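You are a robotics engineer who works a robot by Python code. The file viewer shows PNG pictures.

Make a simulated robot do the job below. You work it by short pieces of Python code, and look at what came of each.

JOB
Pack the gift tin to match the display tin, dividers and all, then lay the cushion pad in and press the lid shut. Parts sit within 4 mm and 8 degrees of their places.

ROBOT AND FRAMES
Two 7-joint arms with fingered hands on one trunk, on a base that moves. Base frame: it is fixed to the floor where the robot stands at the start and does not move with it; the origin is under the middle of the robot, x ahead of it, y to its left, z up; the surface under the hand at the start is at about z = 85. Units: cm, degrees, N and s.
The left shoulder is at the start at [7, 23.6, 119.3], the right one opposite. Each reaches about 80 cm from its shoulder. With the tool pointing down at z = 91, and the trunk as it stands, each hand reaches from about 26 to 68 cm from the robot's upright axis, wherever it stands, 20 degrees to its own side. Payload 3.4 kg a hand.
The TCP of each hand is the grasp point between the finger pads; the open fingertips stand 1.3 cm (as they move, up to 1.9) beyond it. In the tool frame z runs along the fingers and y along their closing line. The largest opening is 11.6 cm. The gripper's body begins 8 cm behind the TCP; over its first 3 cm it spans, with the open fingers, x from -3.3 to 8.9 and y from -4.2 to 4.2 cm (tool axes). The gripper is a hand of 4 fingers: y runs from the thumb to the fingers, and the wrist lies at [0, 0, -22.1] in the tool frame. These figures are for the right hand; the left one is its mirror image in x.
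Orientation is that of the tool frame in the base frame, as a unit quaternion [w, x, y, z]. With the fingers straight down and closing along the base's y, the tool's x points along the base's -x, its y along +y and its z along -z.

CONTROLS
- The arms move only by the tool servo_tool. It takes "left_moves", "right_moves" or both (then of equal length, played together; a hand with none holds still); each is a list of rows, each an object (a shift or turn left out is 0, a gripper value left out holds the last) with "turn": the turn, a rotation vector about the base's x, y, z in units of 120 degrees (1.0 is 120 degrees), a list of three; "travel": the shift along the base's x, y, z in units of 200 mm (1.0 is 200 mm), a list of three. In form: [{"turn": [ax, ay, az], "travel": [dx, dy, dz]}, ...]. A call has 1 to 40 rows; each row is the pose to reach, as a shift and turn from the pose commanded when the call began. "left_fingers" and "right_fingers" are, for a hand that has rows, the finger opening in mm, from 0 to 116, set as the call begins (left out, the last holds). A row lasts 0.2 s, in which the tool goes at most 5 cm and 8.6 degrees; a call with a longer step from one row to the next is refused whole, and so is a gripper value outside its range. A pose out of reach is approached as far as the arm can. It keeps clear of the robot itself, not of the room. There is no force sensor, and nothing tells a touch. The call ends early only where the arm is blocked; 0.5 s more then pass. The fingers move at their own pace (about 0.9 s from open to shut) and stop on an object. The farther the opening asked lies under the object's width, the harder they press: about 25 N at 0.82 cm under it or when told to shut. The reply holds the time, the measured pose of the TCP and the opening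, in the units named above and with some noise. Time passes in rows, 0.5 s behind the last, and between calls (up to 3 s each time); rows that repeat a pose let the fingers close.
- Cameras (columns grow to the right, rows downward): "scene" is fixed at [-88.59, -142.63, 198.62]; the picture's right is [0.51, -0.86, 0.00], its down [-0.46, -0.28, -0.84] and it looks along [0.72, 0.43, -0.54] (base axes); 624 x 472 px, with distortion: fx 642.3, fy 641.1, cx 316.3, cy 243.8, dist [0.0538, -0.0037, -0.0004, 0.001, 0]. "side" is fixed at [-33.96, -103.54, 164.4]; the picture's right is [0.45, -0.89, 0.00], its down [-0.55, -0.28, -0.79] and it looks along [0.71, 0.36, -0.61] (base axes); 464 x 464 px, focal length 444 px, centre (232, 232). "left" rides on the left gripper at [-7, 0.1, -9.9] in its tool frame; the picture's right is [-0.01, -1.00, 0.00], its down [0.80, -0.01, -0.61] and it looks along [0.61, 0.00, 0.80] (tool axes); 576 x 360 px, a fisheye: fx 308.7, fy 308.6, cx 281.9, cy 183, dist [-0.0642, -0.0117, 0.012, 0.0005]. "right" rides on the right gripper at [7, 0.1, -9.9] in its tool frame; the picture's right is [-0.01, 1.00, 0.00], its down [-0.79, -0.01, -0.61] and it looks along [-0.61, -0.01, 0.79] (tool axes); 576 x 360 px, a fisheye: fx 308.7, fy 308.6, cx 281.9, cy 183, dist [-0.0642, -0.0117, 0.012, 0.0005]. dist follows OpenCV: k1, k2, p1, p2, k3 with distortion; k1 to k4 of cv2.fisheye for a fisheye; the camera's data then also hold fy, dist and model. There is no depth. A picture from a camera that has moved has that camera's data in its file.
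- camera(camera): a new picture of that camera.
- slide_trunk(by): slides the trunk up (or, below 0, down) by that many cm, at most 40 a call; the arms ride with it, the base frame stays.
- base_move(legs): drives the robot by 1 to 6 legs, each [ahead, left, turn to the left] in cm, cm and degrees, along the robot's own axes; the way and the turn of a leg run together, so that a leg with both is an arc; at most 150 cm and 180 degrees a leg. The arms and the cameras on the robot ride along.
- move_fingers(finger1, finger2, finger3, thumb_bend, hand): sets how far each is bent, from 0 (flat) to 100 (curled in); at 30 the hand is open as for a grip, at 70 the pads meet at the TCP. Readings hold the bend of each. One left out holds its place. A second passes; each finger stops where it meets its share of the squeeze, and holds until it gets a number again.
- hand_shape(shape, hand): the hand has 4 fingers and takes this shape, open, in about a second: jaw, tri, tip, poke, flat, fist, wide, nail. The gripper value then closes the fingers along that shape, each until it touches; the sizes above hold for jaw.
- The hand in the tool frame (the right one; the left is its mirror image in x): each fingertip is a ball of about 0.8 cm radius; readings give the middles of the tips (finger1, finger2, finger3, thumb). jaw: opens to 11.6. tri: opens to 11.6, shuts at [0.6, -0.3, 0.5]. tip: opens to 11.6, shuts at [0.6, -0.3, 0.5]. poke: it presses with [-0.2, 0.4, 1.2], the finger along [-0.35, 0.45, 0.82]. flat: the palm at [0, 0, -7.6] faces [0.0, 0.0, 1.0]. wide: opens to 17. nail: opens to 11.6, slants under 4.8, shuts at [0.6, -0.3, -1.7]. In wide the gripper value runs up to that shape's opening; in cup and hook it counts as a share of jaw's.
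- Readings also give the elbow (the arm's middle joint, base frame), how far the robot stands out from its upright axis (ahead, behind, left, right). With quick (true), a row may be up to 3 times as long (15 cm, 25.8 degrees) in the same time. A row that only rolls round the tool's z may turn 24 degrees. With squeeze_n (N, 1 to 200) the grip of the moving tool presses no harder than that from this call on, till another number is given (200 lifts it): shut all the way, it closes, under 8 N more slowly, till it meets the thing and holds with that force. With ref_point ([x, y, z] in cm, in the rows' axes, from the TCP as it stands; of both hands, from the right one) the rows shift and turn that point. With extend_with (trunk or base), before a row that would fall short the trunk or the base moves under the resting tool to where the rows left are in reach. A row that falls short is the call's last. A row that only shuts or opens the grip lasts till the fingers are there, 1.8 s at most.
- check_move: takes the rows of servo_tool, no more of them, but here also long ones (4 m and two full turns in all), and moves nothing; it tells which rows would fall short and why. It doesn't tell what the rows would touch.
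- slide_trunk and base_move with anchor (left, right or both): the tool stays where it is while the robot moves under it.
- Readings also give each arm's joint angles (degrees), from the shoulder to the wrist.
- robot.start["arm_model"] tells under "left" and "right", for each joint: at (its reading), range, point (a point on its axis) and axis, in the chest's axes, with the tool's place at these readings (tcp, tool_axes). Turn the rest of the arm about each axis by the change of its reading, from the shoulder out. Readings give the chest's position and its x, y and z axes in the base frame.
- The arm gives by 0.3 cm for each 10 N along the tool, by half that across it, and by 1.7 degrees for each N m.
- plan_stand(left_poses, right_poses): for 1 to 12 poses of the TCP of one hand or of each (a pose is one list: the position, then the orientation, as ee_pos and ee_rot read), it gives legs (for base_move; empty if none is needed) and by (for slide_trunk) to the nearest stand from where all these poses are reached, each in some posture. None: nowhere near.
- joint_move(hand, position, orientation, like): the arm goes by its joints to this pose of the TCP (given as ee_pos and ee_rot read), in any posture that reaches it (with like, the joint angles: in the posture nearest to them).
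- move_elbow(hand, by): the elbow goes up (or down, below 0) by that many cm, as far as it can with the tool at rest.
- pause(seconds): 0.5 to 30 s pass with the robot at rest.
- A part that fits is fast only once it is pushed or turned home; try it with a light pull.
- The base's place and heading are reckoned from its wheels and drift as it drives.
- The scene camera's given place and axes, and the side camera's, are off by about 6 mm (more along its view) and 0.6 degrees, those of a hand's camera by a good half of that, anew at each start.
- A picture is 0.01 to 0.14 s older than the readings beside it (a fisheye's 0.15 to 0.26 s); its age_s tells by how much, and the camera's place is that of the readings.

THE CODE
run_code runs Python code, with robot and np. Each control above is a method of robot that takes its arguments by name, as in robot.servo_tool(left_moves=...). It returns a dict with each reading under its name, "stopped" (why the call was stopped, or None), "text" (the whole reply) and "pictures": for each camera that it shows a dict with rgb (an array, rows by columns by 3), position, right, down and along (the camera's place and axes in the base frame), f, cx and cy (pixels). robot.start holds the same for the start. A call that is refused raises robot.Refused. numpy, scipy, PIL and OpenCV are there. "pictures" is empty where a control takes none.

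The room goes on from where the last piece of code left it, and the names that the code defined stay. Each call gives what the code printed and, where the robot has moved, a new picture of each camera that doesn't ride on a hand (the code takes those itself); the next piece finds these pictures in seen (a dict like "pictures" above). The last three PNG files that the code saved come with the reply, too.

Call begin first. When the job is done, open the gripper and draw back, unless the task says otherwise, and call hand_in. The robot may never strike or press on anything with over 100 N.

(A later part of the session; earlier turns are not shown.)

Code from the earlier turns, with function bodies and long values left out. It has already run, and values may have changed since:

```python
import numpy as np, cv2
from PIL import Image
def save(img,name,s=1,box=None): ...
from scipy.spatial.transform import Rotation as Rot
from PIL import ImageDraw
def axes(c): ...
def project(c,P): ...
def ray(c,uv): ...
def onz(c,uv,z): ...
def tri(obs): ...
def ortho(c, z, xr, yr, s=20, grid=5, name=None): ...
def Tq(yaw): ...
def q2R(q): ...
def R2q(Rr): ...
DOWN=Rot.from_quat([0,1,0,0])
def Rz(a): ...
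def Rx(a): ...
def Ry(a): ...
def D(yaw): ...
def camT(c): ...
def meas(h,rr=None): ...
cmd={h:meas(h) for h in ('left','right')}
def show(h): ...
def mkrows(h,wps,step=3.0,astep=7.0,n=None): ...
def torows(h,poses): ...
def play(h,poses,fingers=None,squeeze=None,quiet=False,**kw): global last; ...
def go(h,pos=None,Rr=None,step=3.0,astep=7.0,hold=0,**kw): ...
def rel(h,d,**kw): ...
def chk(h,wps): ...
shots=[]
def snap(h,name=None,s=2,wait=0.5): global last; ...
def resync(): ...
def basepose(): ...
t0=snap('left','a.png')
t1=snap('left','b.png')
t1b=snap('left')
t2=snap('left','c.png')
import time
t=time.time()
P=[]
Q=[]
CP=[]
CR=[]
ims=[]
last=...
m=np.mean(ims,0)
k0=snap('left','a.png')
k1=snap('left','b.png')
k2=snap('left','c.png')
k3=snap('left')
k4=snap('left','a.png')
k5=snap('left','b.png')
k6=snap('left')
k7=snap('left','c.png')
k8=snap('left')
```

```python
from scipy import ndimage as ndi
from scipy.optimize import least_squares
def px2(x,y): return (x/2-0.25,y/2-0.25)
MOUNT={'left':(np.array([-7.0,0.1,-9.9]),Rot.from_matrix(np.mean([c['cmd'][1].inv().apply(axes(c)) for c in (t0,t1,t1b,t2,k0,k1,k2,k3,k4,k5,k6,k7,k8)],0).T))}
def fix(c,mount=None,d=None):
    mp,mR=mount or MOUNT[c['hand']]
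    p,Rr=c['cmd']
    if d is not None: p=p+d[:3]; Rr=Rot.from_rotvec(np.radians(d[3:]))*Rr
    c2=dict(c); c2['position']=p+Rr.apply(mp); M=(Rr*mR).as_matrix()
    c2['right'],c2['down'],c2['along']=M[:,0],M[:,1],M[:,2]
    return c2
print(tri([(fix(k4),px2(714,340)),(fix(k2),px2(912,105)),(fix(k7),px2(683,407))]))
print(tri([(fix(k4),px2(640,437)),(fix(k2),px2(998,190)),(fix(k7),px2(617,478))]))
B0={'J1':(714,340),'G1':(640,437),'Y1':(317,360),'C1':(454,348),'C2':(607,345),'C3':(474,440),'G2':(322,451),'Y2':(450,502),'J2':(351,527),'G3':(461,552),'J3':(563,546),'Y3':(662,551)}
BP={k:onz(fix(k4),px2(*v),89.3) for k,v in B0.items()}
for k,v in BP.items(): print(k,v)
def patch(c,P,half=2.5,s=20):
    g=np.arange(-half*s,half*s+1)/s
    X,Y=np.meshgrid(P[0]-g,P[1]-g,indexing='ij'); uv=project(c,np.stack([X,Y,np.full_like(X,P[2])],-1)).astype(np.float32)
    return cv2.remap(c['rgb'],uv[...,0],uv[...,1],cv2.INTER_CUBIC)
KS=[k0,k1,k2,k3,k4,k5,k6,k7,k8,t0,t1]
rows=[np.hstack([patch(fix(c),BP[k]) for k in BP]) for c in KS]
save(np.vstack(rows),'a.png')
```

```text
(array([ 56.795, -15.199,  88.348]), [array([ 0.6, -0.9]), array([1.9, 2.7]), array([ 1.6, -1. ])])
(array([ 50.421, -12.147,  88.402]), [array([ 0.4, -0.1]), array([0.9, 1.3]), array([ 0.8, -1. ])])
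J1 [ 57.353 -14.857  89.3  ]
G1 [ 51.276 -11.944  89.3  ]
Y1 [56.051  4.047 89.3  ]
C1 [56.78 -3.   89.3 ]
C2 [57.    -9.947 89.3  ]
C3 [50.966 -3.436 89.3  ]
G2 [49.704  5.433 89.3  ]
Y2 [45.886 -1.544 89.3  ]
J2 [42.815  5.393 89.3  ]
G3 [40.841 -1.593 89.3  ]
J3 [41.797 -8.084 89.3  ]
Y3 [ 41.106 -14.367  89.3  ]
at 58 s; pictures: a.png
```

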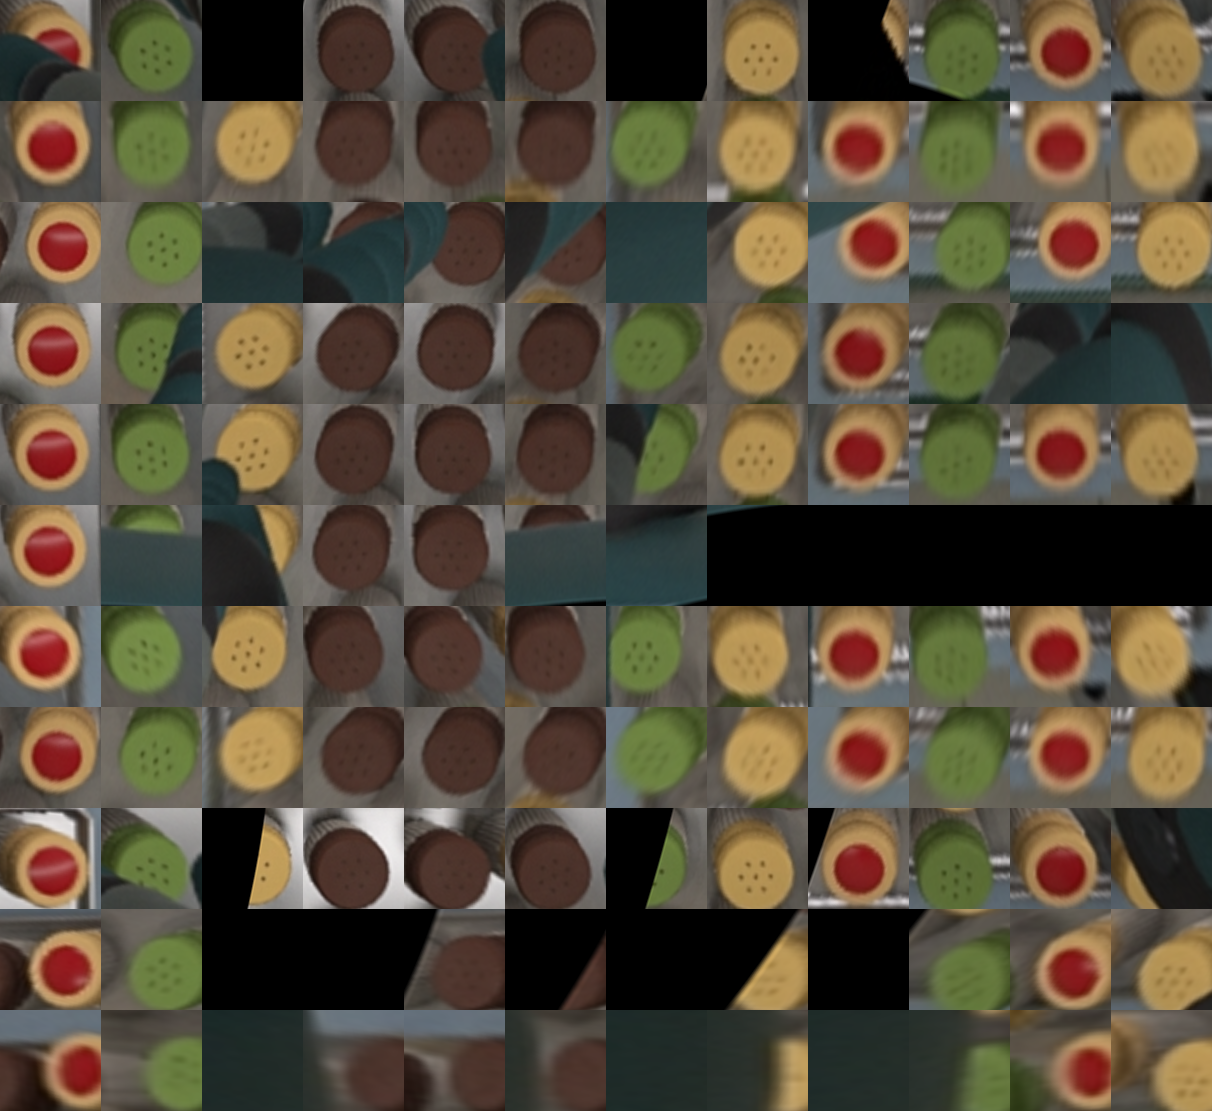

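```python
def det_jam(c,P,s=20,half=2.5):
    im=patch(c,P,half,s).astype(float); red=(im[...,0]-im[...,1])/(im[...,0]+im[...,1]+20)
    m=ndi.binary_fill_holes(red>0.33); lab,n=ndi.label(m)
    if n==0: return None
    k=np.argmax(ndi.sum(m,lab,range(1,n+1)))+1; m=lab==k
    if m.sum()<0.7*np.pi*(1.2*s)**2: return None
    cy,cx=ndi.center_of_mass(m); G=im[...,1]
    pts=[]
    for a in np.linspace(0,2*np.pi,48,endpoint=False):
        rr=np.arange(0.8*s,1.65*s,0.25); pr=ndi.map_coordinates(G,[cy+rr*np.sin(a),cx+rr*np.cos(a)],order=1,mode='nearest')
        g=ndi.gaussian_filter1d(pr,4,order=1); i=np.argmax(g); pts.append((cy+rr[i]*np.sin(a),cx+rr[i]*np.cos(a)))
    pts=np.array(pts); f=least_squares(lambda q:np.hypot(pts[:,0]-q[0],pts[:,1]-q[1])-q[2],[cy,cx,1.2*s],loss='soft_l1',f_scale=0.5)
    if np.median(np.abs(f.fun))>0.7: return None
    return np.array([P[0]-(f.x[0]/s-half),P[1]-(f.x[1]/s-half),P[2]]),f.x[2]/s
def det_dots(c,P,s=20,half=2.5,rad=0.72,rng=1.0):
    im=patch(c,P,half,s).astype(float).sum(2)+10
    dog=(ndi.gaussian_filter(im,5)-ndi.gaussian_filter(im,1.3))/ndi.gaussian_filter(im,5)
    dog=np.clip(dog,-0.06,0.06)
    best=(-1,)
    n=int(half*s); k=int(rng*s); g=np.arange(n-k,n+k+1); Y,X=np.meshgrid(g,g,indexing='ij')
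    for a0 in np.radians(np.arange(0,60,4)):
        v=[dog[Y,X]]+[ndi.map_coordinates(dog,[Y+rad*s*np.sin(a0+j*np.pi/3),X+rad*s*np.cos(a0+j*np.pi/3)],order=1) for j in range(6)]
        v=np.array(v); sc=v.mean(0)-0.5*v.std(0); i=np.unravel_index(np.argmax(sc),sc.shape)
        if sc[i]>best[0]: best=(sc[i],Y[i],X[i],a0)
    if len(best)==1: return None
    from scipy.optimize import minimize
    dog2=(ndi.gaussian_filter(im,5)-ndi.gaussian_filter(im,1.5))/ndi.gaussian_filter(im,5)
    def f(q):
        a=q[2]/15+np.arange(6)*np.pi/3
        return -ndi.map_coordinates(dog2,[np.r_[q[0],q[0]+rad*s*np.sin(a)],np.r_[q[1],q[1]+rad*s*np.cos(a)]],order=3).mean()
    q0=np.array([best[1],best[2],best[3]*15],float)
    q=minimize(f,q0,method='Nelder-Mead',options=dict(initial_simplex=np.vstack([q0,q0+np.eye(3)*0.7]),xatol=0.03)).x
    return np.array([P[0]-(q[0]/s-half),P[1]-(q[1]/s-half),P[2]]),best[0]
BP={k:onz(fix(k4),px2(*v),88.4) for k,v in B0.items()}
def collect(KS,BP,thr=0.012):
    obs=[]
    for c in KS:
        cf=fix(c)
        for k,P in BP.items():
            uv=project(cf,P)
            if not(8<uv[0]<568 and 8<uv[1]<325): continue
            pc=patch(cf,P)[40:60,40:60].reshape(-1,3).mean(0)
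            if pc[2]>pc[0] or pc.sum()<60: continue
            d=det_jam(cf,P) if k[0]=='J' else det_dots(cf,P)
            if d is None or (k[0]!='J' and d[1]<thr): continue
            obs.append((c['id'],k,project(cf,d[0])))
    return obs
obs=collect(KS+[t1b],BP); print(len(obs))
def BA(obs,P0,hand='left',sp=0.05,sr=0.08,free_mount=True):
    keys=sorted({o[1] for o in obs}); ids=sorted({o[0] for o in obs}); mp,mR=MOUNT[hand]
    def unpack(x):
        m=(mp+x[:3],mR*Rot.from_rotvec(np.radians(x[3:6]))) if free_mount else (mp,mR)
        Ps={k:x[6+3*i:9+3*i] for i,k in enumerate(keys)}; o=6+3*len(keys)
        ds={j:x[o+6*i:o+6*i+6] for i,j in enumerate(ids)}
        return m,Ps,ds
    def res(x):
        m,Ps,ds=unpack(x); out=[]
        for j in ids:
            oo=[o for o in obs if o[0]==j]; cf=fix(shots[j],m,ds[j])
            out.append(((project(cf,np.array([Ps[o[1]] for o in oo]))-np.array([o[2] for o in oo]))/0.25).ravel())
        out+= [np.concatenate([np.r_[ds[j][:3]/sp,ds[j][3:]/sr] for j in ids]),x[:3]/0.5,x[3:6]/0.6,np.concatenate([(Ps[k]-P0[k])/3 for k in keys])]
        return np.concatenate(out)
    x0=np.r_[np.zeros(6),np.concatenate([P0[k] for k in keys]),np.zeros(6*len(ids))]
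    f=least_squares(res,x0,loss='soft_l1',f_scale=1.5)
    m,Ps,ds=unpack(f.x); cov=np.linalg.inv(f.jac.T@f.jac)
    e=f.fun[:2*len(obs)]*0.25
    print('mount',m[0],f.x[:6],'sd',np.sqrt(np.diag(cov))[:6],'med px',np.median(np.abs(e)),'n>1px',(np.abs(e)>1).sum())
    return m,Ps,ds
m,Ps,ds=BA(obs,BP)
for k,v in Ps.items(): print(k,v,sum(o[1]==k for o in obs))
for k,v in ds.items(): print(k,v)
```

```text
98
mount [ -7.053  -0.145 -10.131] [-0.053 -0.245 -0.231  0.087  0.002  0.215] sd [0.045 0.04  0.096 0.07  0.067 0.065] med px 0.06906828257906739 n>1px 10
C1 [56.17  -3.015 88.846] 8
C2 [ 56.349 -10.198  88.822] 11
C3 [50.113 -3.424 88.851] 8
G1 [ 50.474 -12.297  88.81 ] 11
G2 [49.043  6.113 88.842] 5
G3 [39.401 -1.413 88.784] 10
J1 [ 56.904 -15.364  88.794] 8
J2 [41.995  5.565 88.75 ] 6
J3 [40.871 -8.299 88.75 ] 7
Y1 [55.687  4.153 88.839] 6
Y2 [44.823 -1.46  88.798] 8
Y3 [ 39.756 -14.727  88.805] 10
2 [-0.012 -0.035 -0.038 -0.096  0.002  0.033]
3 [ 0.002  0.009 -0.002  0.006 -0.019  0.01 ]
4 [-0.014  0.028  0.009  0.022  0.017 -0.   ]
6 [-0.056  0.032  0.086  0.026  0.069 -0.114]
7 [ 0.003  0.018 -0.028  0.015 -0.05   0.04 ]
8 [ 0.059  0.017  0.01   0.044 -0.004 -0.065]
9 [-0.016 -0.038 -0.05  -0.147 -0.047 -0.107]
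10 [ 0.015  0.016 -0.011  0.009  0.05   0.014]
11 [-0.031 -0.104  0.124  0.013  0.076  0.113]
12 [ 0.008  0.002 -0.034 -0.093 -0.05  -0.014]
13 [-0.022  0.007  0.035  0.037  0.045  0.134]
14 [ 0.107  0.004 -0.028  0.056 -0.029  0.022]
at 58 s; pictures: none, as the robot has not moved
```

```python
MOUNT['left']=m; BP=Ps
obs=collect(KS+[t1b],BP)
obs=[o for o in obs if np.linalg.norm(project(fix(shots[o[0]],None,ds[o[0]]),BP[o[1]])-o[2])<1.0]; print(len(obs))
m,Ps,ds=BA(obs,BP,sp=0.05,sr=0.08); MOUNT['left']=m; BP=Ps
for k,v in Ps.items(): print(k,v,sum(o[1]==k for o in obs))
def grip(h,mm,squeeze=None,n=3): return play(h,[cmd[h]]*n,fingers=mm,squeeze=squeeze)
def overlay(c,name,lines=(),pts=(),s=2,box=None,tips=False):
    im=Image.fromarray(c['rgb']); box=box or (0,0,im.width,im.height); im=im.crop(box); im=im.resize((int(im.width*s),int(im.height*s)),Image.BICUBIC); d=ImageDraw.Draw(im,'RGBA')
    T=lambda uv:(np.asarray(uv)+0.5-np.array(box[:2]))*s-0.5
    for ln in lines:
        col=(255,0,255,200)
        if isinstance(ln,tuple) and len(ln)==2 and isinstance(ln[1],tuple): ln,col=ln
        ln=np.array(ln,float); P=np.vstack([np.linspace(a,b,12) for a,b in zip(ln[:-1],ln[1:])])
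        d.line([tuple(u) for u in T(project(c,P))],fill=col)
    for P in pts:
        x,y=T(project(c,np.array(P,float))); d.line([(x-4,y),(x+4,y)],fill=(0,255,255)); d.line([(x,y-4),(x,y+4)],fill=(0,255,255))
    if tips:
        p,Rr=c['cmd']
        for t in c['tips']:
            P=p+Rr.apply(t); v=P-c['position']; e1=np.cross(v,[0.3,0.2,1]); e1/=np.linalg.norm(e1); e2=np.cross(v,e1); e2/=np.linalg.norm(e2)
            a=np.linspace(0,2*np.pi,40)[:,None]; d.line([tuple(u) for u in T(project(c,P+0.8*(e1*np.cos(a)+e2*np.sin(a))))],fill=(255,255,0,200))
    if name: im.save(name)
    return im
go('left',[70,-12,104],D(90))
grip('left',22); f1=fix(snap('left')); print(last['left_fingertips'])
overlay(f1,'a.png',s=3,box=(100,60,480,360),tips=True)
overlay(fix(k4),'b.png',tips=True)
```

```text
93
mount [ -7.065  -0.144 -10.157] [-0.012  0.001 -0.027 -0.014  0.01  -0.012] sd [0.045 0.039 0.098 0.069 0.065 0.063] med px 0.05665871277529533 n>1px 0
C1 [56.174 -3.017 88.871] 7
C2 [ 56.356 -10.201  88.849] 11
C3 [50.108 -3.435 88.855] 5
G1 [ 50.48  -12.29   88.842] 10
G2 [48.988  6.114 88.852] 4
G3 [39.396 -1.414 88.814] 9
J1 [ 56.905 -15.368  88.813] 9
J2 [42.005  5.56  88.798] 7
J3 [40.882 -8.302 88.789] 9
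Y1 [55.673  4.167 88.866] 5
Y2 [44.825 -1.465 88.831] 8
Y3 [ 39.733 -14.717  88.817] 9
left pos [ 69.93 -11.66 104.  ] err [-0.07  0.34  0.  ] rot err [0.14 0.18 0.05] open 11.6 j [83.5, 84.1, -72.2, 98.0, -89.3, 101.4, 37.8] elbow [ 44.6   4.3 120.5] stop None
left pos [ 69.97 -11.68 103.98] err [-0.03  0.32 -0.02] rot err [0.14 0.18 0.05] open 2.11 j [83.5, 84.1, -72.3, 98.0, -89.3, 101.4, 37.8] elbow [ 44.6   4.3 120.5] stop None
[[-1.92, 1.94, 0.5], [1.89, 1.89, 0.57], [1.95, -1.92, 0.53], [-1.93, -1.91, 0.44]]
at 62 s; pictures: scene, side, a.png, b.png
```

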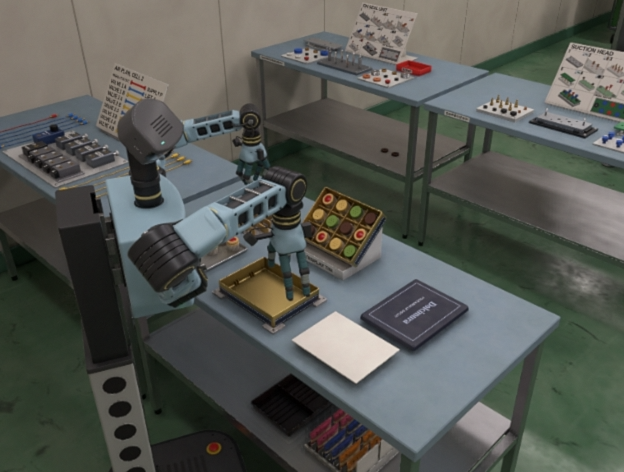

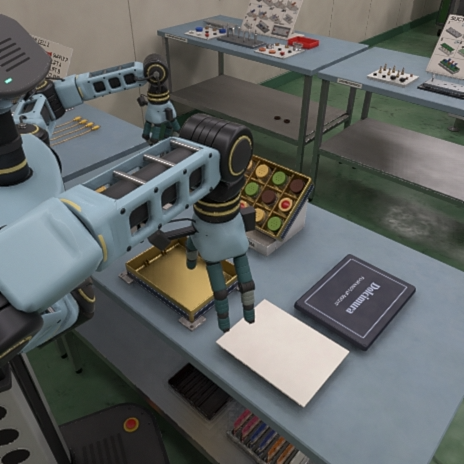

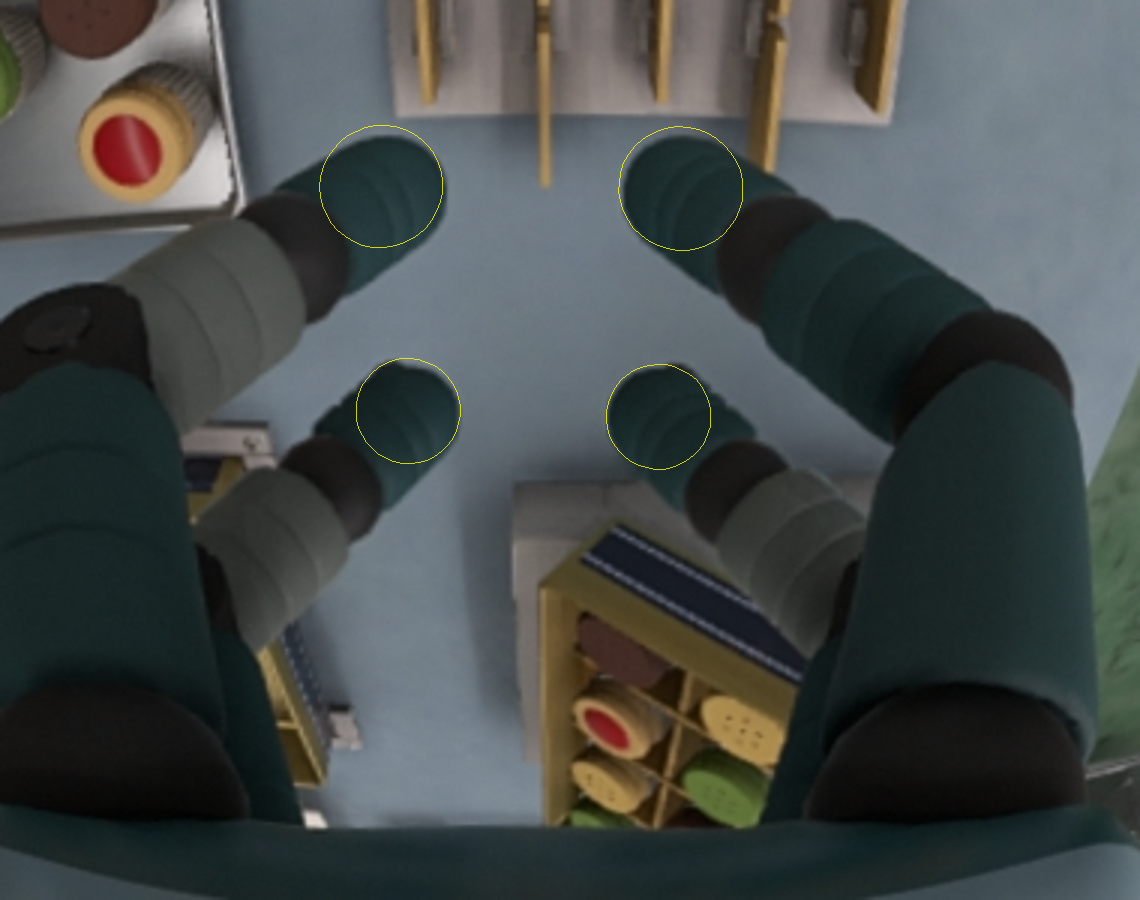

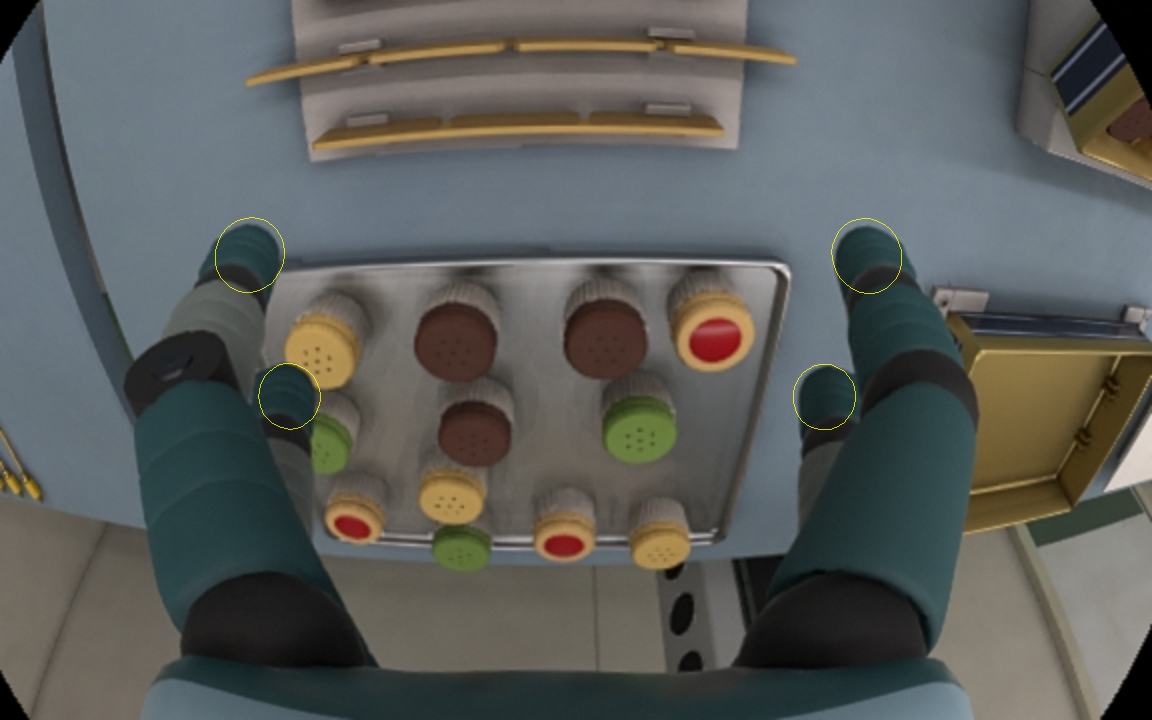

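```python
F=lambda c: fix(c,None,ds.get(c['id']))
ends={ 'D5':[[(k5,322,106),(k1,301,61),(k2,401,416)],[(k5,705,92),(k1,726,42),(k2,346,97),(k0,735,263)]],
'D4':[[(k5,265,185),(k1,254,146),(k2,471,455)],[(k5,771,170),(k1,788,128),(k2,424,19),(k0,667,313)]],
'D3':[[(k5,320,254),(k1,322,209),(k2,531,417)],[(k5,709,245),(k1,716,199),(k2,516,75),(k0,599,261)]],
'D2':[[(k5,271,331),(k1,284,281),(k2,597,455)],[(k5,769,326),(k1,767,272),(k2,605,12),(k0,528,312)]],
'D1':[[(k5,331,405),(k1,350,338),(k2,665,415)],[(k5,705,404),(k1,698,336),(k2,692,81),(k0,453,265)]]}
def T2(l): return tri([(F(c),px2(x,y)) for c,x,y in l])
DV={}
for k,(a,b) in ends.items():
    pa,ea=T2(a); pb,eb=T2(b); DV[k]=(pa,pb); print(k,pa,pb,'len',np.linalg.norm(pa-pb).round(2),'mid',(pa+pb)/2,'yaw',np.degrees(np.arctan2(-(pa-pb)[0],(pa-pb)[1])).round(2),np.abs(np.r_[np.ravel(ea),np.ravel(eb)]).max())
print('plate',T2([(k5,720,76),(k1,744,8),(k2,332,64)]),T2([(k5,718,415),(k2,715,48),(k4,738,149)]))
print('tin NL',T2([(t0,329,360),(t1,692,469)])); print('tin NR',T2([(t0,744,358),(t1,745,52),(t2,426,433)])); print('FL',T2([(t0,267,55),(t1,396,469)])); print('FR',T2([(t0,786,33),(t1,316,69),(t2,743,431)]))
print('floor NL',T2([(t0,346,321),(t1,681,425)]),'floor NR',T2([(t0,727,318),(t2,440,388),(t1,718,54)]))
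print('screw',T2([(t0,783,11),(t1,320,37)]))
print('pad',T2([(t0,920,103),(t2,675,508)]),T2([(t0,1134,173),(t2,647,653)]),T2([(t0,1073,357),(t2,472,653)]))
def vpatch(c,O,e1,e2,r1,r2,s=40):
    a=np.arange(r1[0],r1[1],1/s); b=np.arange(r2[1],r2[0],-1/s); A,B=np.meshgrid(a,b)
    uv=project(c,np.array(O,float)+A[...,None]*np.array(e1,float)+B[...,None]*np.array(e2,float)).astype(np.float32)
    return cv2.remap(c['rgb'],uv[...,0],uv[...,1],cv2.INTER_CUBIC)
ims=[]
for k in ('D1','D2','D3'):
    pa,pb=DV[k]; e=(pb-pa)/np.linalg.norm(pb-pa); ims.append(vpatch(F(k1),(pa+pb)/2+[0.15,0,0],e,[0,0,1],(-13,13),(-4,1),50))
save(np.vstack(ims),'a.png')
```

```text
D5 [80.454  2.579 88.213] [ 80.707 -14.496  87.925] len 17.08 mid [80.581 -5.958 88.069] yaw 0.85 1.1
D4 [76.936  5.448 88.205] [ 77.324 -17.498  87.977] len 22.95 mid [77.13  -6.025 88.091] yaw 0.97 0.8
D3 [73.502  2.541 88.164] [ 73.749 -14.748  87.678] len 17.3 mid [73.626 -6.103 87.921] yaw 0.82 1.4
D2 [69.989  5.263 88.276] [ 70.297 -17.562  87.955] len 22.83 mid [70.143 -6.15  88.116] yaw 0.77 1.0
D1 [66.47   2.435 88.103] [ 66.705 -14.758  87.968] len 17.19 mid [66.588 -6.162 88.035] yaw 0.78 1.0
plate (array([ 82.189, -15.795,  85.736]), [array([-0.3, -0.1]), array([-0.1,  0.4]), array([-0.4, -0.4])]) (array([ 65.402, -16.093,  85.685]), [array([0.3, 0.1]), array([-0.3, -0. ]), array([-0.3,  0.1])])
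tin NL (array([ 39.201, -31.957,  89.631]), [array([-0.4,  0.8]), array([-0.5, -0.7])])
tin NR (array([ 39.567, -55.318,  89.628]), [array([ 0. , -0.2]), array([-0.2,  0.1]), array([-0.3,  0.1])])
FL (array([ 56.768, -31.612,  89.6  ]), [array([-0.1,  0.2]), array([-0.1, -0.1])])
FR (array([ 57.266, -54.928,  89.753]), [array([-0.1,  0.6]), array([-2. ,  0.1]), array([-0.9, -0.5])])
floor NL (array([ 39.301, -31.881,  85.713]), [array([-0.4,  0.6]), array([-0.4, -0.5])]) floor NR (array([ 39.95 , -54.822,  86.321]), [array([-1.4,  0.5]), array([-0.1,  0.5]), array([-1. , -1.3])])
screw (array([ 58.27 , -56.054,  86.068]), [array([ 0.1, -0. ]), array([0.1, 0. ])])
pad (array([ 54.913, -63.946,  87.808]), [array([0.2, 0.3]), array([ 0.2, -0.2])]) (array([ 55.316, -85.078,  88.704]), [array([0.1, 0.2]), array([ 0.1, -0.1])]) (array([ 38.61 , -86.872,  87.867]), [array([0.2, 0.5]), array([ 0.2, -0.4])])
at 62 s; pictures: a.png
```

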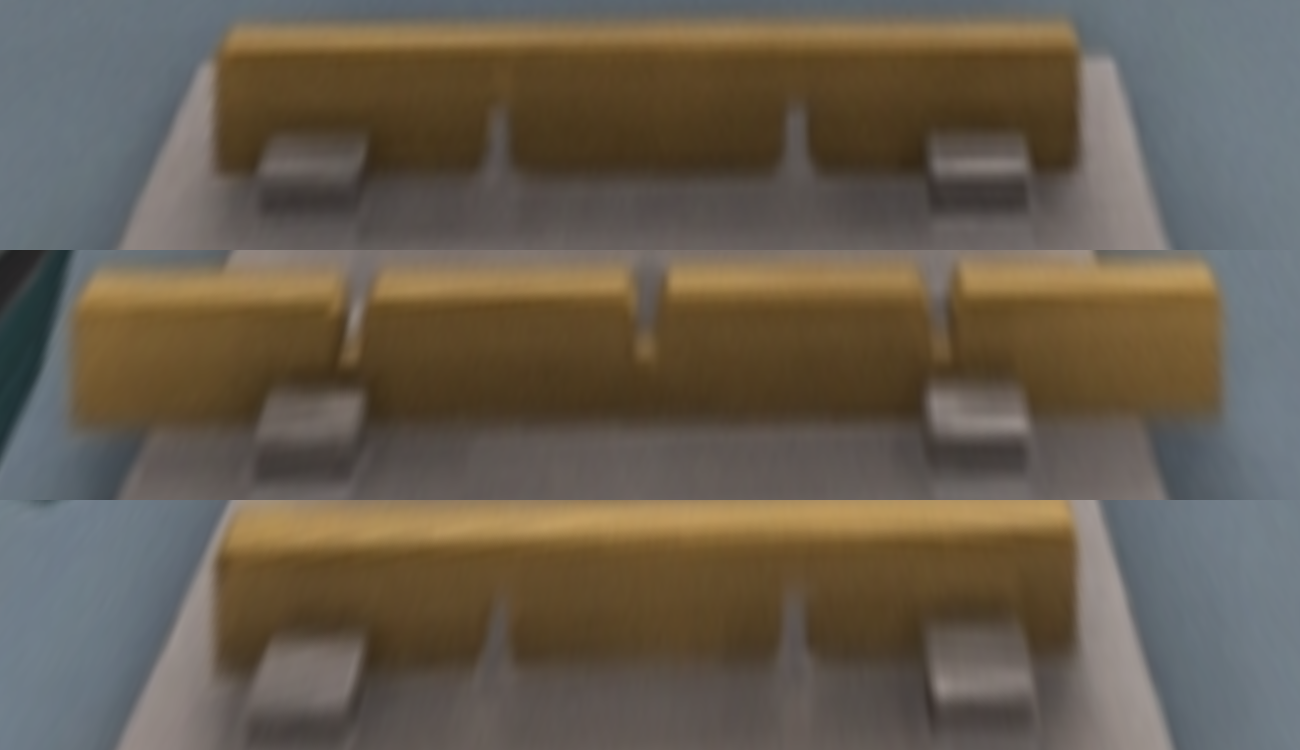

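```python
go('left',[60,-25,104],D(91),fingers=116)
go('left',[48.2,-36,101],D(91)); u0=snap('left')
go('left',[48.2,-44,101],D(91)); u0b=snap('left')
go('left',[48.2,-53,97],D(91)); u1=snap('left','a.png')
go('left',[51,-43.5,103],D(1)); u2=snap('left')
go('left',[44,-43.5,100],D(1)); u2b=snap('left')
go('left',[48.2,-43,101],D(-89)); u3=snap('left')
go('left',[48.2,-34,97],D(-89)); u4=snap('left','b.png')
go('left',[48.2,-40,102],D(-89));
ims=[np.array(ortho(fix(c),89.6,(37,59),(-57,-30),24,1)) for c in (u0,u1,u2,u2b,u3,u4)]
save(np.vstack([np.hstack(ims[0:2]),np.hstack(ims[2:4]),np.hstack(ims[4:6])]),'c.png')
```

```text
left pos [ 59.89 -24.86 104.02] err [-0.11  0.14  0.02] rot err [ 0.14  0.18 -0.38] open 11.57 j [84.5, 77.7, -72.5, 123.4, -84.3, 100.8, 70.6] elbow [ 46.7   2.5 120.2] stop None
left pos [ 48.1  -35.83 100.88] err [-0.1   0.17 -0.12] rot err [ 0.14  0.18 -0.38] open 11.57 j [84.6, 56.2, -77.3, 137.5, -85.8, 97.8, 105.8] elbow [ 52.9  -5.8 119. ] stop None
left pos [ 48.03 -43.93 100.97] err [-0.17  0.07 -0.03] rot err [0.39 0.14 0.19] open 11.57 j [85.6, 37.1, -79.6, 123.9, -88.5, 98.7, 111.5] elbow [ 55.7 -15.  118.8] stop None
left pos [ 48.08 -52.83  96.97] err [-0.12  0.17 -0.03] rot err [ 0.25 -0.05  0.1 ] open 11.57 j [83.2, 19.1, -84.7, 105.3, -95.4, 94.8, 110.6] elbow [ 55.3 -23.1 117. ] stop None
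left pos [ 50.96 -43.31 103.07] err [-0.04  0.19  0.07] rot err [-0.23 -0.03 -0.02] open 11.57 j [87.2, 39.4, -77.1, 120.3, -86.4, 100.4, 15.7] elbow [ 55.6 -13.6 119.3] stop None
left pos [ 44.01 -43.38  99.95] err [ 0.01  0.12 -0.05] rot err [-0.1  -0.13 -0.01] open 11.57 j [86.4, 35.7, -82.2, 131.0, -88.8, 96.1, 29.9] elbow [ 55.6 -15.3 118.8] stop None
left pos [ 48.14 -42.84 100.94] err [-0.06  0.16 -0.06] rot err [-0.23 -0.11 -0.22] open 11.57 j [85.4, 39.6, -79.2, 126.1, -88.5, 98.2, -69.0] elbow [ 55.8 -13.4 118.6] stop None
left pos [ 48.02 -33.85  97.02] err [-0.18  0.15  0.02] rot err [-0.3  -0.21 -0.22] open 11.57 j [78.9, 62.1, -80.7, 141.1, -94.0, 93.3, -76.8] elbow [ 51.5  -3.3 117.6] stop None
left pos [ 48.04 -39.79 102.01] err [-0.16  0.21  0.01] rot err [ 0.11 -0.23  0.03] open 11.57 j [85.1, 46.0, -76.4, 131.2, -86.0, 99.8, -70.1] elbow [ 54.9 -10.6 118.8] stop None
at 83 s; pictures: scene, side, a.png, b.png, c.png
```

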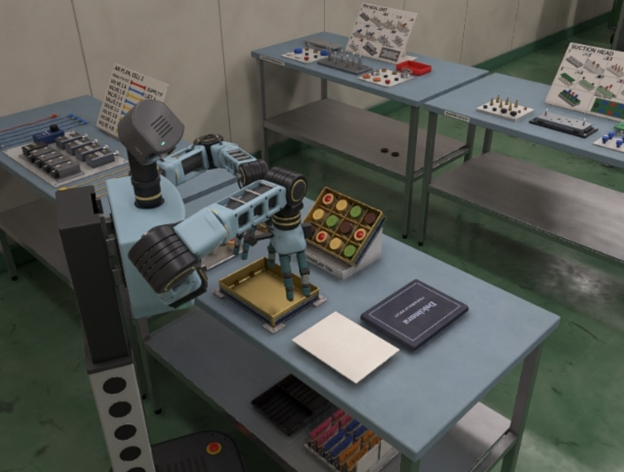

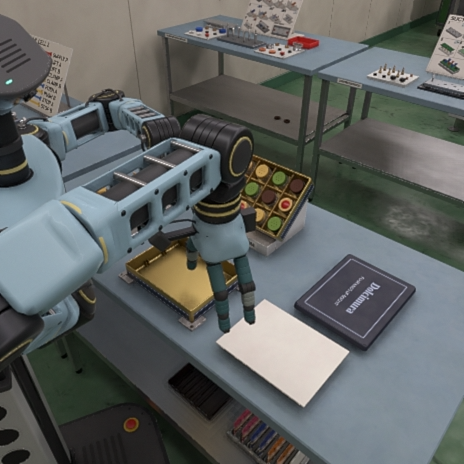

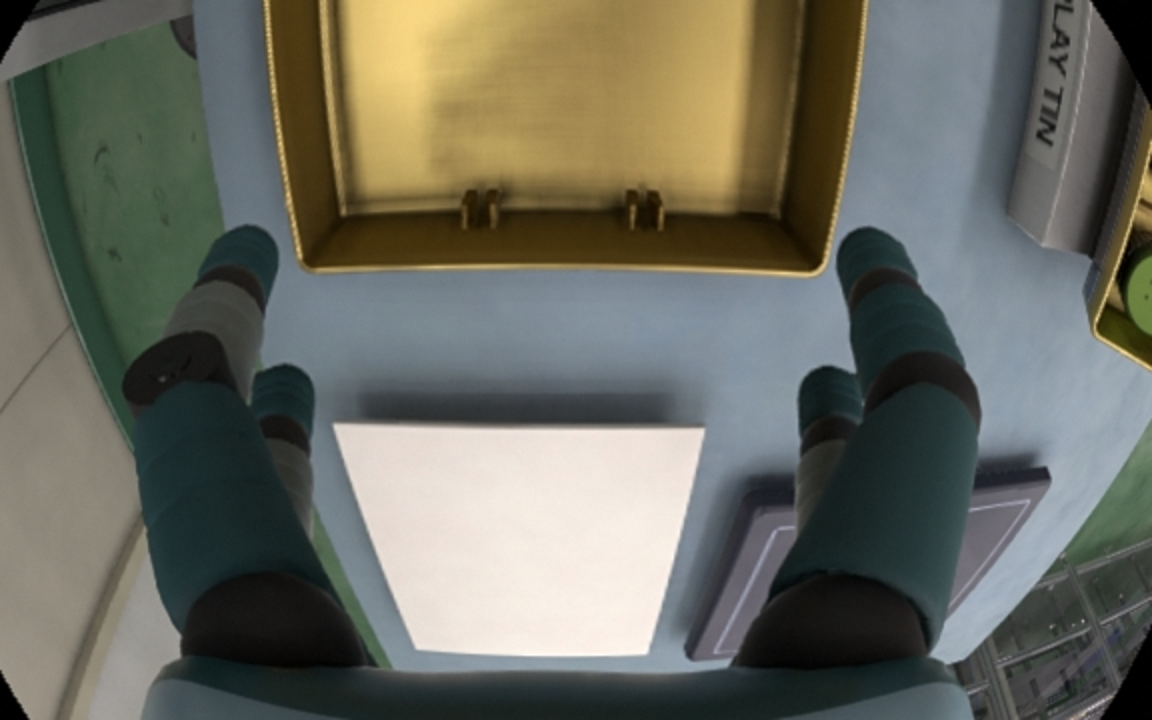

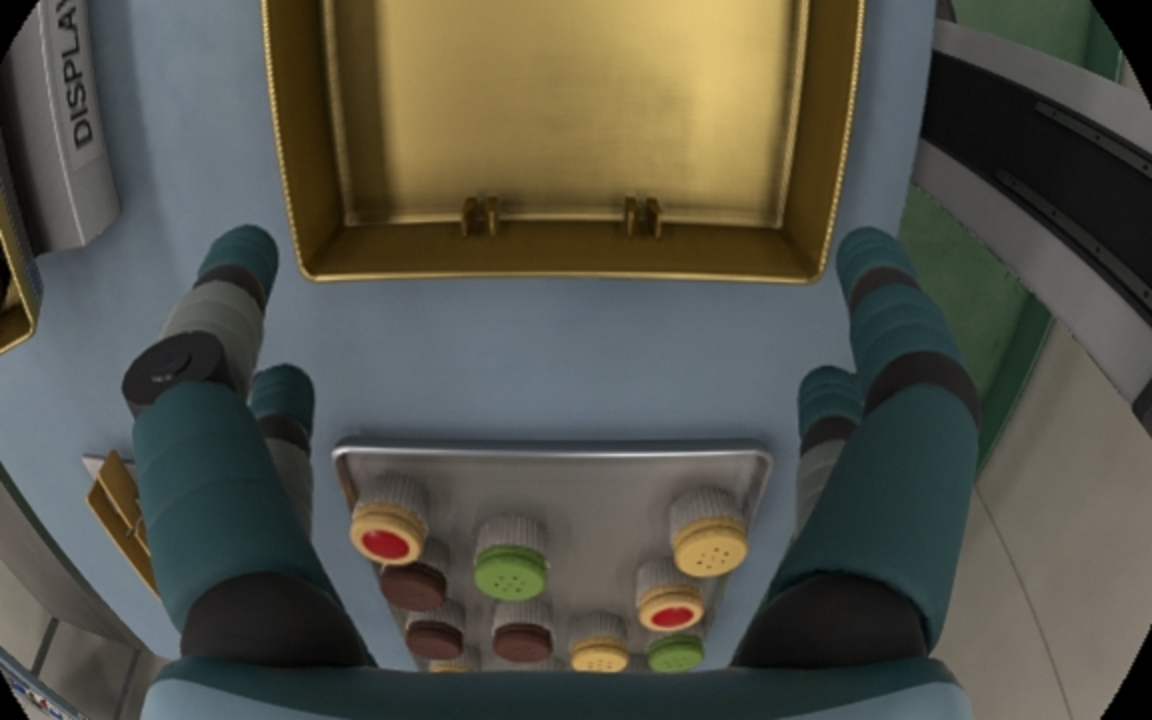

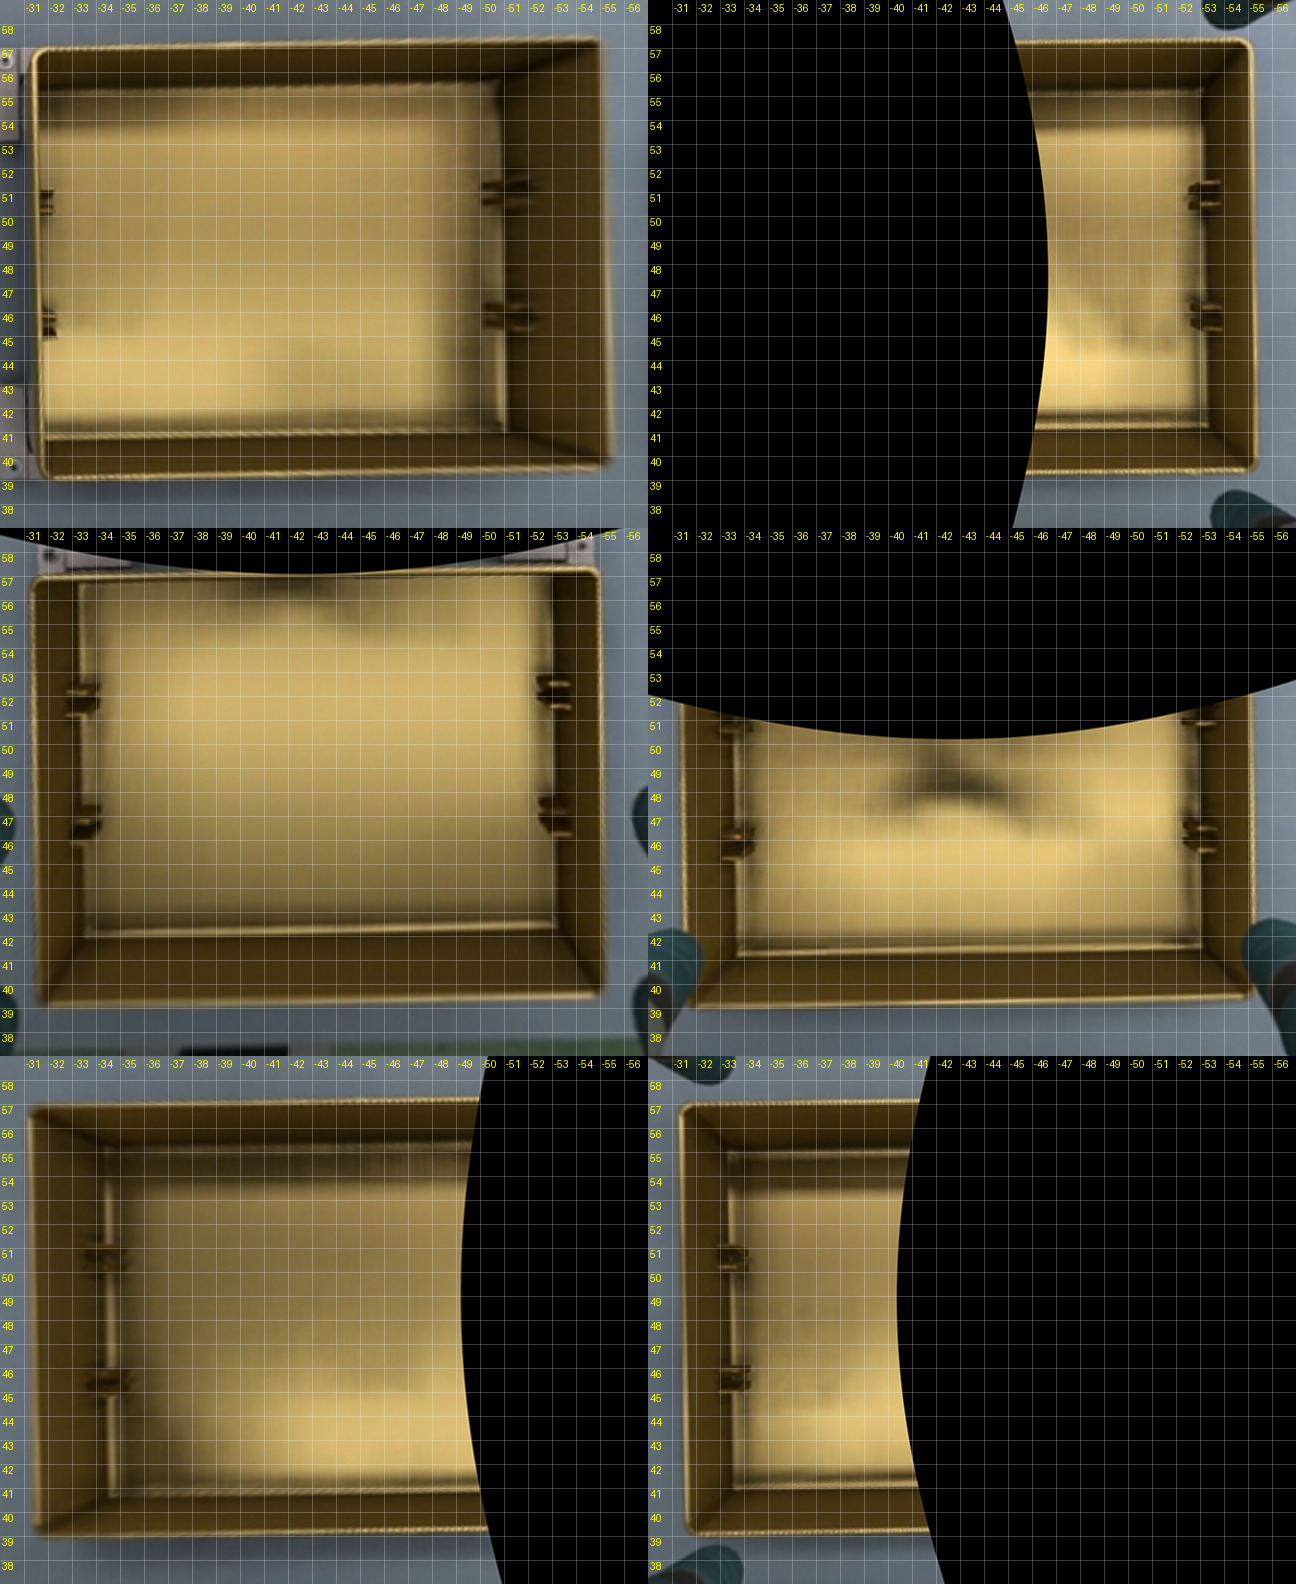

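```python
def rect_pt(q,side,t):
    # q: cx,cy,yaw,hx,hy,z ; sides 0:+x 1:+y 2:-x 3:-y ; returns points and outward normal
    cx,cy,yw,hx,hy,z=q; t=np.atleast_1d(t); o=np.ones_like(t)
    loc={0:(hx*o,t*hy,(1,0)),1:(t*hx,hy*o,(0,1)),2:(-hx*o,t*hy,(-1,0)),3:(t*hx,-hy*o,(0,-1))}[side]
    Rr=Rz(yw); return Rr.apply(np.stack([loc[0],loc[1],0*o],-1))+[cx,cy,z], Rr.apply([loc[2][0],loc[2][1],0])
def rect_line(q): 
    cx,cy,yw,hx,hy,z=q; return Rz(yw).apply([[hx,hy,0],[hx,-hy,0],[-hx,-hy,0],[-hx,hy,0],[hx,hy,0]])+[cx,cy,z]
def samp(img,uv): return ndi.map_coordinates(img,[uv[...,1],uv[...,0]],order=3,mode='nearest',prefilter=False)
def gold(rgb): rgb=rgb.astype(float); return rgb[...,0]-rgb[...,2]
def rect_edges(c,q,feat=gold,rng=0.5,n=24,minstep=15,outok=None,tmax=0.88):
    img=ndi.spline_filter(feat(c['rgb'])); out=[]
    chans=[ndi.gaussian_filter(c['rgb'][...,i].astype(float),0.7) for i in range(3)]
    for side in range(4):
        P,nv=rect_pt(q,side,np.linspace(-tmax,tmax,n)); tv=np.cross([0,0,1],nv)
        for p in P:
            uv=project(c,p)
            if not(5<uv[0]<570 and 4<uv[1]<325): continue
            ss=np.arange(-rng,rng,0.01)
            G=p+ss[:,None,None]*nv+np.linspace(-0.3,0.3,5)[None,:,None]*tv
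            pr=samp(img,project(c,G)).mean(1); g=-ndi.gaussian_filter1d(pr,3,order=1); i=np.argmax(g)
            if i<4 or i>len(ss)-5 or pr[:i].max()-pr[i:].min()<minstep: continue
            uo=project(c,p+(ss[i]+0.4)*nv); col=np.array([ndi.map_coordinates(ch,[[uo[1]],[uo[0]]],order=1,mode='nearest')[0] for ch in chans])
            if outok and not outok(col): continue
            out.append((side,project(c,p+ss[i]*nv)))
    return out
def rect_res(c,q,ed):
    if not ed: return np.zeros(0)
    P=np.atleast_2d(onz(c,np.array([e[1] for e in ed]),q[5])); l=Rz(-q[2]).apply(P-[q[0],q[1],q[5]]); s=np.array([e[0] for e in ed])
    return np.choose(s,[l[:,0]-q[3],l[:,1]-q[4],-l[:,0]-q[3],-l[:,1]-q[4]])
tableok=lambda col: col[2]>col[0]+8 and col[0]>55
def fit_rect(cs,q0,free=(0,1,2,3,4,5),it=2,pri=1e-3,**kw):
    q=np.array(q0,float); free=list(free)
    for _ in range(it):
        E=[rect_edges(c,q,**kw) for c in cs]
        def res(x):
            qq=q.copy(); qq[free]=x; return np.r_[np.concatenate([rect_res(c,qq,e) for c,e in zip(cs,E)]),(x-q[free])*pri]
        f=least_squares(res,q[free],loss='soft_l1',f_scale=0.03); q[free]=f.x
    return q,[[sum(x[0]==s for x in e) for s in range(4)] for e in E],np.median(np.abs(f.fun))
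TV=[fix(c) for c in (t0,t1,t1b,t2,u0,u0b,u1,u2,u2b,u3,u4)]
TIN,cnt,e=fit_rect(TV,[48.2,-43.4,1.0,9.05,12,89.6],outok=tableok); print(TIN,e)
for c in TV: print(c['cmd'][0],fit_rect([c],TIN,free=(0,1,2),outok=tableok))
def tinP(x,y,z,q=None):
    q=TIN if q is None else q
    return Rz(q[2]).apply([x,y,0])+[q[0],q[1],z]
gl=[[tinP(x,-11.7,85.65),tinP(x,11.7,85.65)] for x in (-2.95,2.95)]
overlay(fix(u1),'a.png',lines=[rect_line(TIN)]+gl,s=4,box=(130,40,440,160))
overlay(fix(u4),'b.png',lines=[rect_line(TIN)]+gl,s=4,box=(130,40,440,160))
```

```text
[ 48.223 -43.357   0.938   9.08   12.024  89.601] 0.03831070341200338
[ 52. -45. 106.] (array([ 48.253, -43.317,   0.768,   9.08 ,  12.024,  89.601]), [[16, 24, 24, 24]], np.float64(0.020140055949477542))
[ 47. -51. 104.] (array([ 48.21 , -43.446,   0.842,   9.08 ,  12.024,  89.601]), [[24, 24, 20, 14]], np.float64(0.010417692007111512))
[ 47. -39. 104.] (array([ 48.353, -43.428,   0.937,   9.08 ,  12.024,  89.601]), [[0, 19, 23, 18]], np.float64(0.048698548337506864))
[ 47. -39. 104.] (array([ 48.213, -43.548,   0.941,   9.08 ,  12.024,  89.601]), [[24, 0, 23, 24]], np.float64(0.030569825205313705))
[ 48.2 -36.  101. ] (array([ 48.249, -43.38 ,   1.156,   9.08 ,  12.024,  89.601]), [[24, 7, 24, 24]], np.float64(0.009385195585114303))
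[ 48.2 -44.  101. ] (array([ 48.183, -43.434,   0.645,   9.08 ,  12.024,  89.601]), [[19, 0, 19, 24]], np.float64(0.012071970516393193))
[ 48.2 -53.   97. ] (array([ 48.256, -43.32 ,   0.684,   9.08 ,  12.024,  89.601]), [[8, 0, 9, 24]], np.float64(0.009194242249797924))
[ 51.  -43.5 103. ] (array([ 48.257, -43.26 ,   1.037,   9.08 ,  12.024,  89.601]), [[0, 24, 24, 24]], np.float64(0.061035703800717656))
[ 44.  -43.5 100. ] (array([ 48.214, -43.282,   0.993,   9.08 ,  12.024,  89.601]), [[0, 13, 24, 13]], np.float64(0.011294815464157892))
[ 48.2 -43.  101. ] (array([ 48.157, -43.239,   0.943,   9.08 ,  12.024,  89.601]), [[19, 24, 19, 0]], np.float64(0.009677440601683074))
[ 48.2 -34.   97. ] (array([ 48.243, -43.382,   0.95 ,   9.08 ,  12.024,  89.601]), [[10, 24, 9, 0]], np.float64(0.00964112657644467))
at 83 s; pictures: a.png, b.png
```

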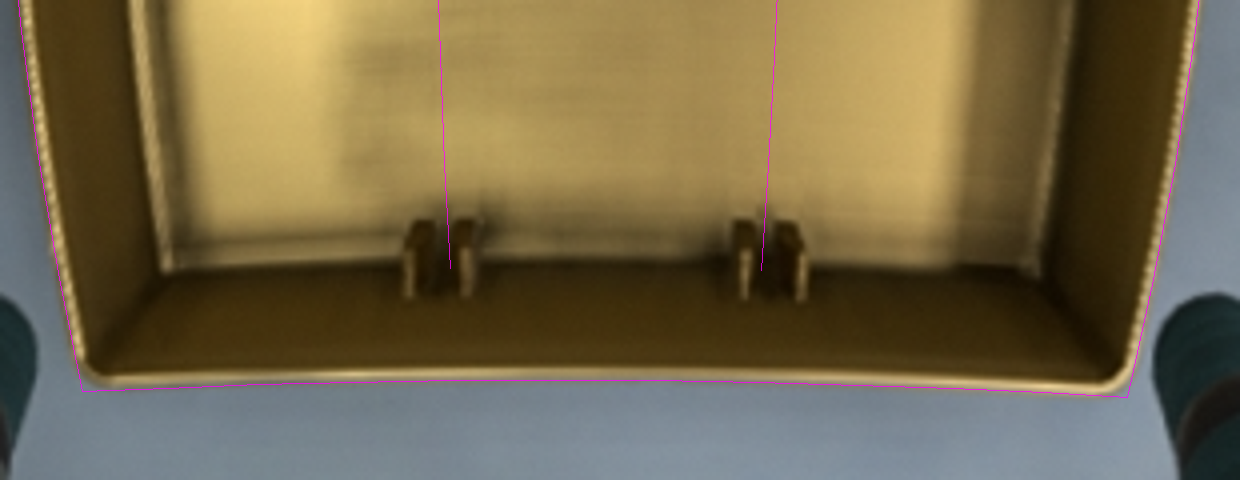

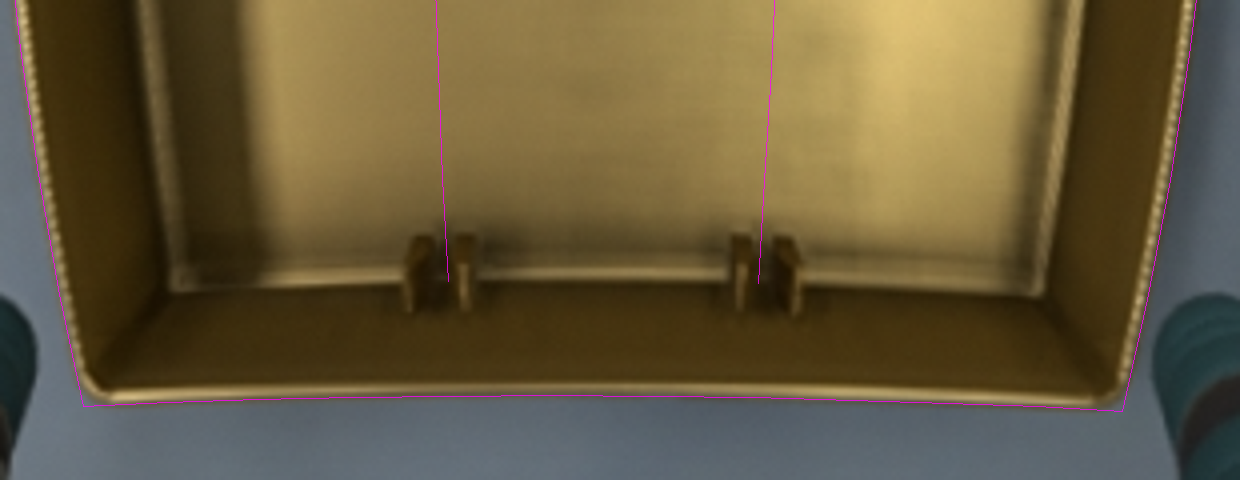

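```python
go('left',[50,-38,104],D(0),fingers=15)
go('left',[62,-20,103],D(60))
go('left',[70.14,-6.1,96],D(90.8)); g0=fix(snap('left'))
go('left',[70.14,-6.1,90.5],step=1.5); g1=fix(snap('left'))
ln=[[DV[k][0]*[1,1,0]+[0,0,88.1],DV[k][1]*[1,1,0]+[0,0,88.1]] for k in DV]
overlay(g0,'a.png',lines=ln,s=2); overlay(g1,'b.png',lines=ln,s=2)
```

```text
left pos [ 50.   -37.88 103.98] err [-0.    0.12 -0.02] rot err [ 0.1   0.13 -0.17] open 1.44 j [89.0, 51.3, -76.7, 130.6, -82.2, 99.9, 13.5] elbow [ 53.9  -8.3 120.6] stop None
left pos [ 61.87 -19.78 102.89] err [-0.13  0.22 -0.11] rot err [0.09 0.07 0.18] open 1.44 j [83.4, 85.6, -74.0, 120.7, -85.6, 98.4, 29.3] elbow [ 44.    4.4 120.4] stop None
left pos [69.98 -5.87 96.04] err [-0.16  0.23  0.04] rot err [ 0.18 -0.14  0.23] open 1.44 j [74.1, 90.9, -77.7, 95.2, -90.3, 86.3, 29.1] elbow [ 41.6   5.8 120.3] stop None
left pos [70.17 -5.92 90.41] err [ 0.03  0.18 -0.09] rot err [ 0.09 -0.07  0.07] open 1.44 j [68.7, 89.1, -81.4, 93.3, -91.3, 77.3, 29.1] elbow [ 42.7   5.5 119.6] stop None
at 93 s; pictures: scene, side, a.png, b.png
```

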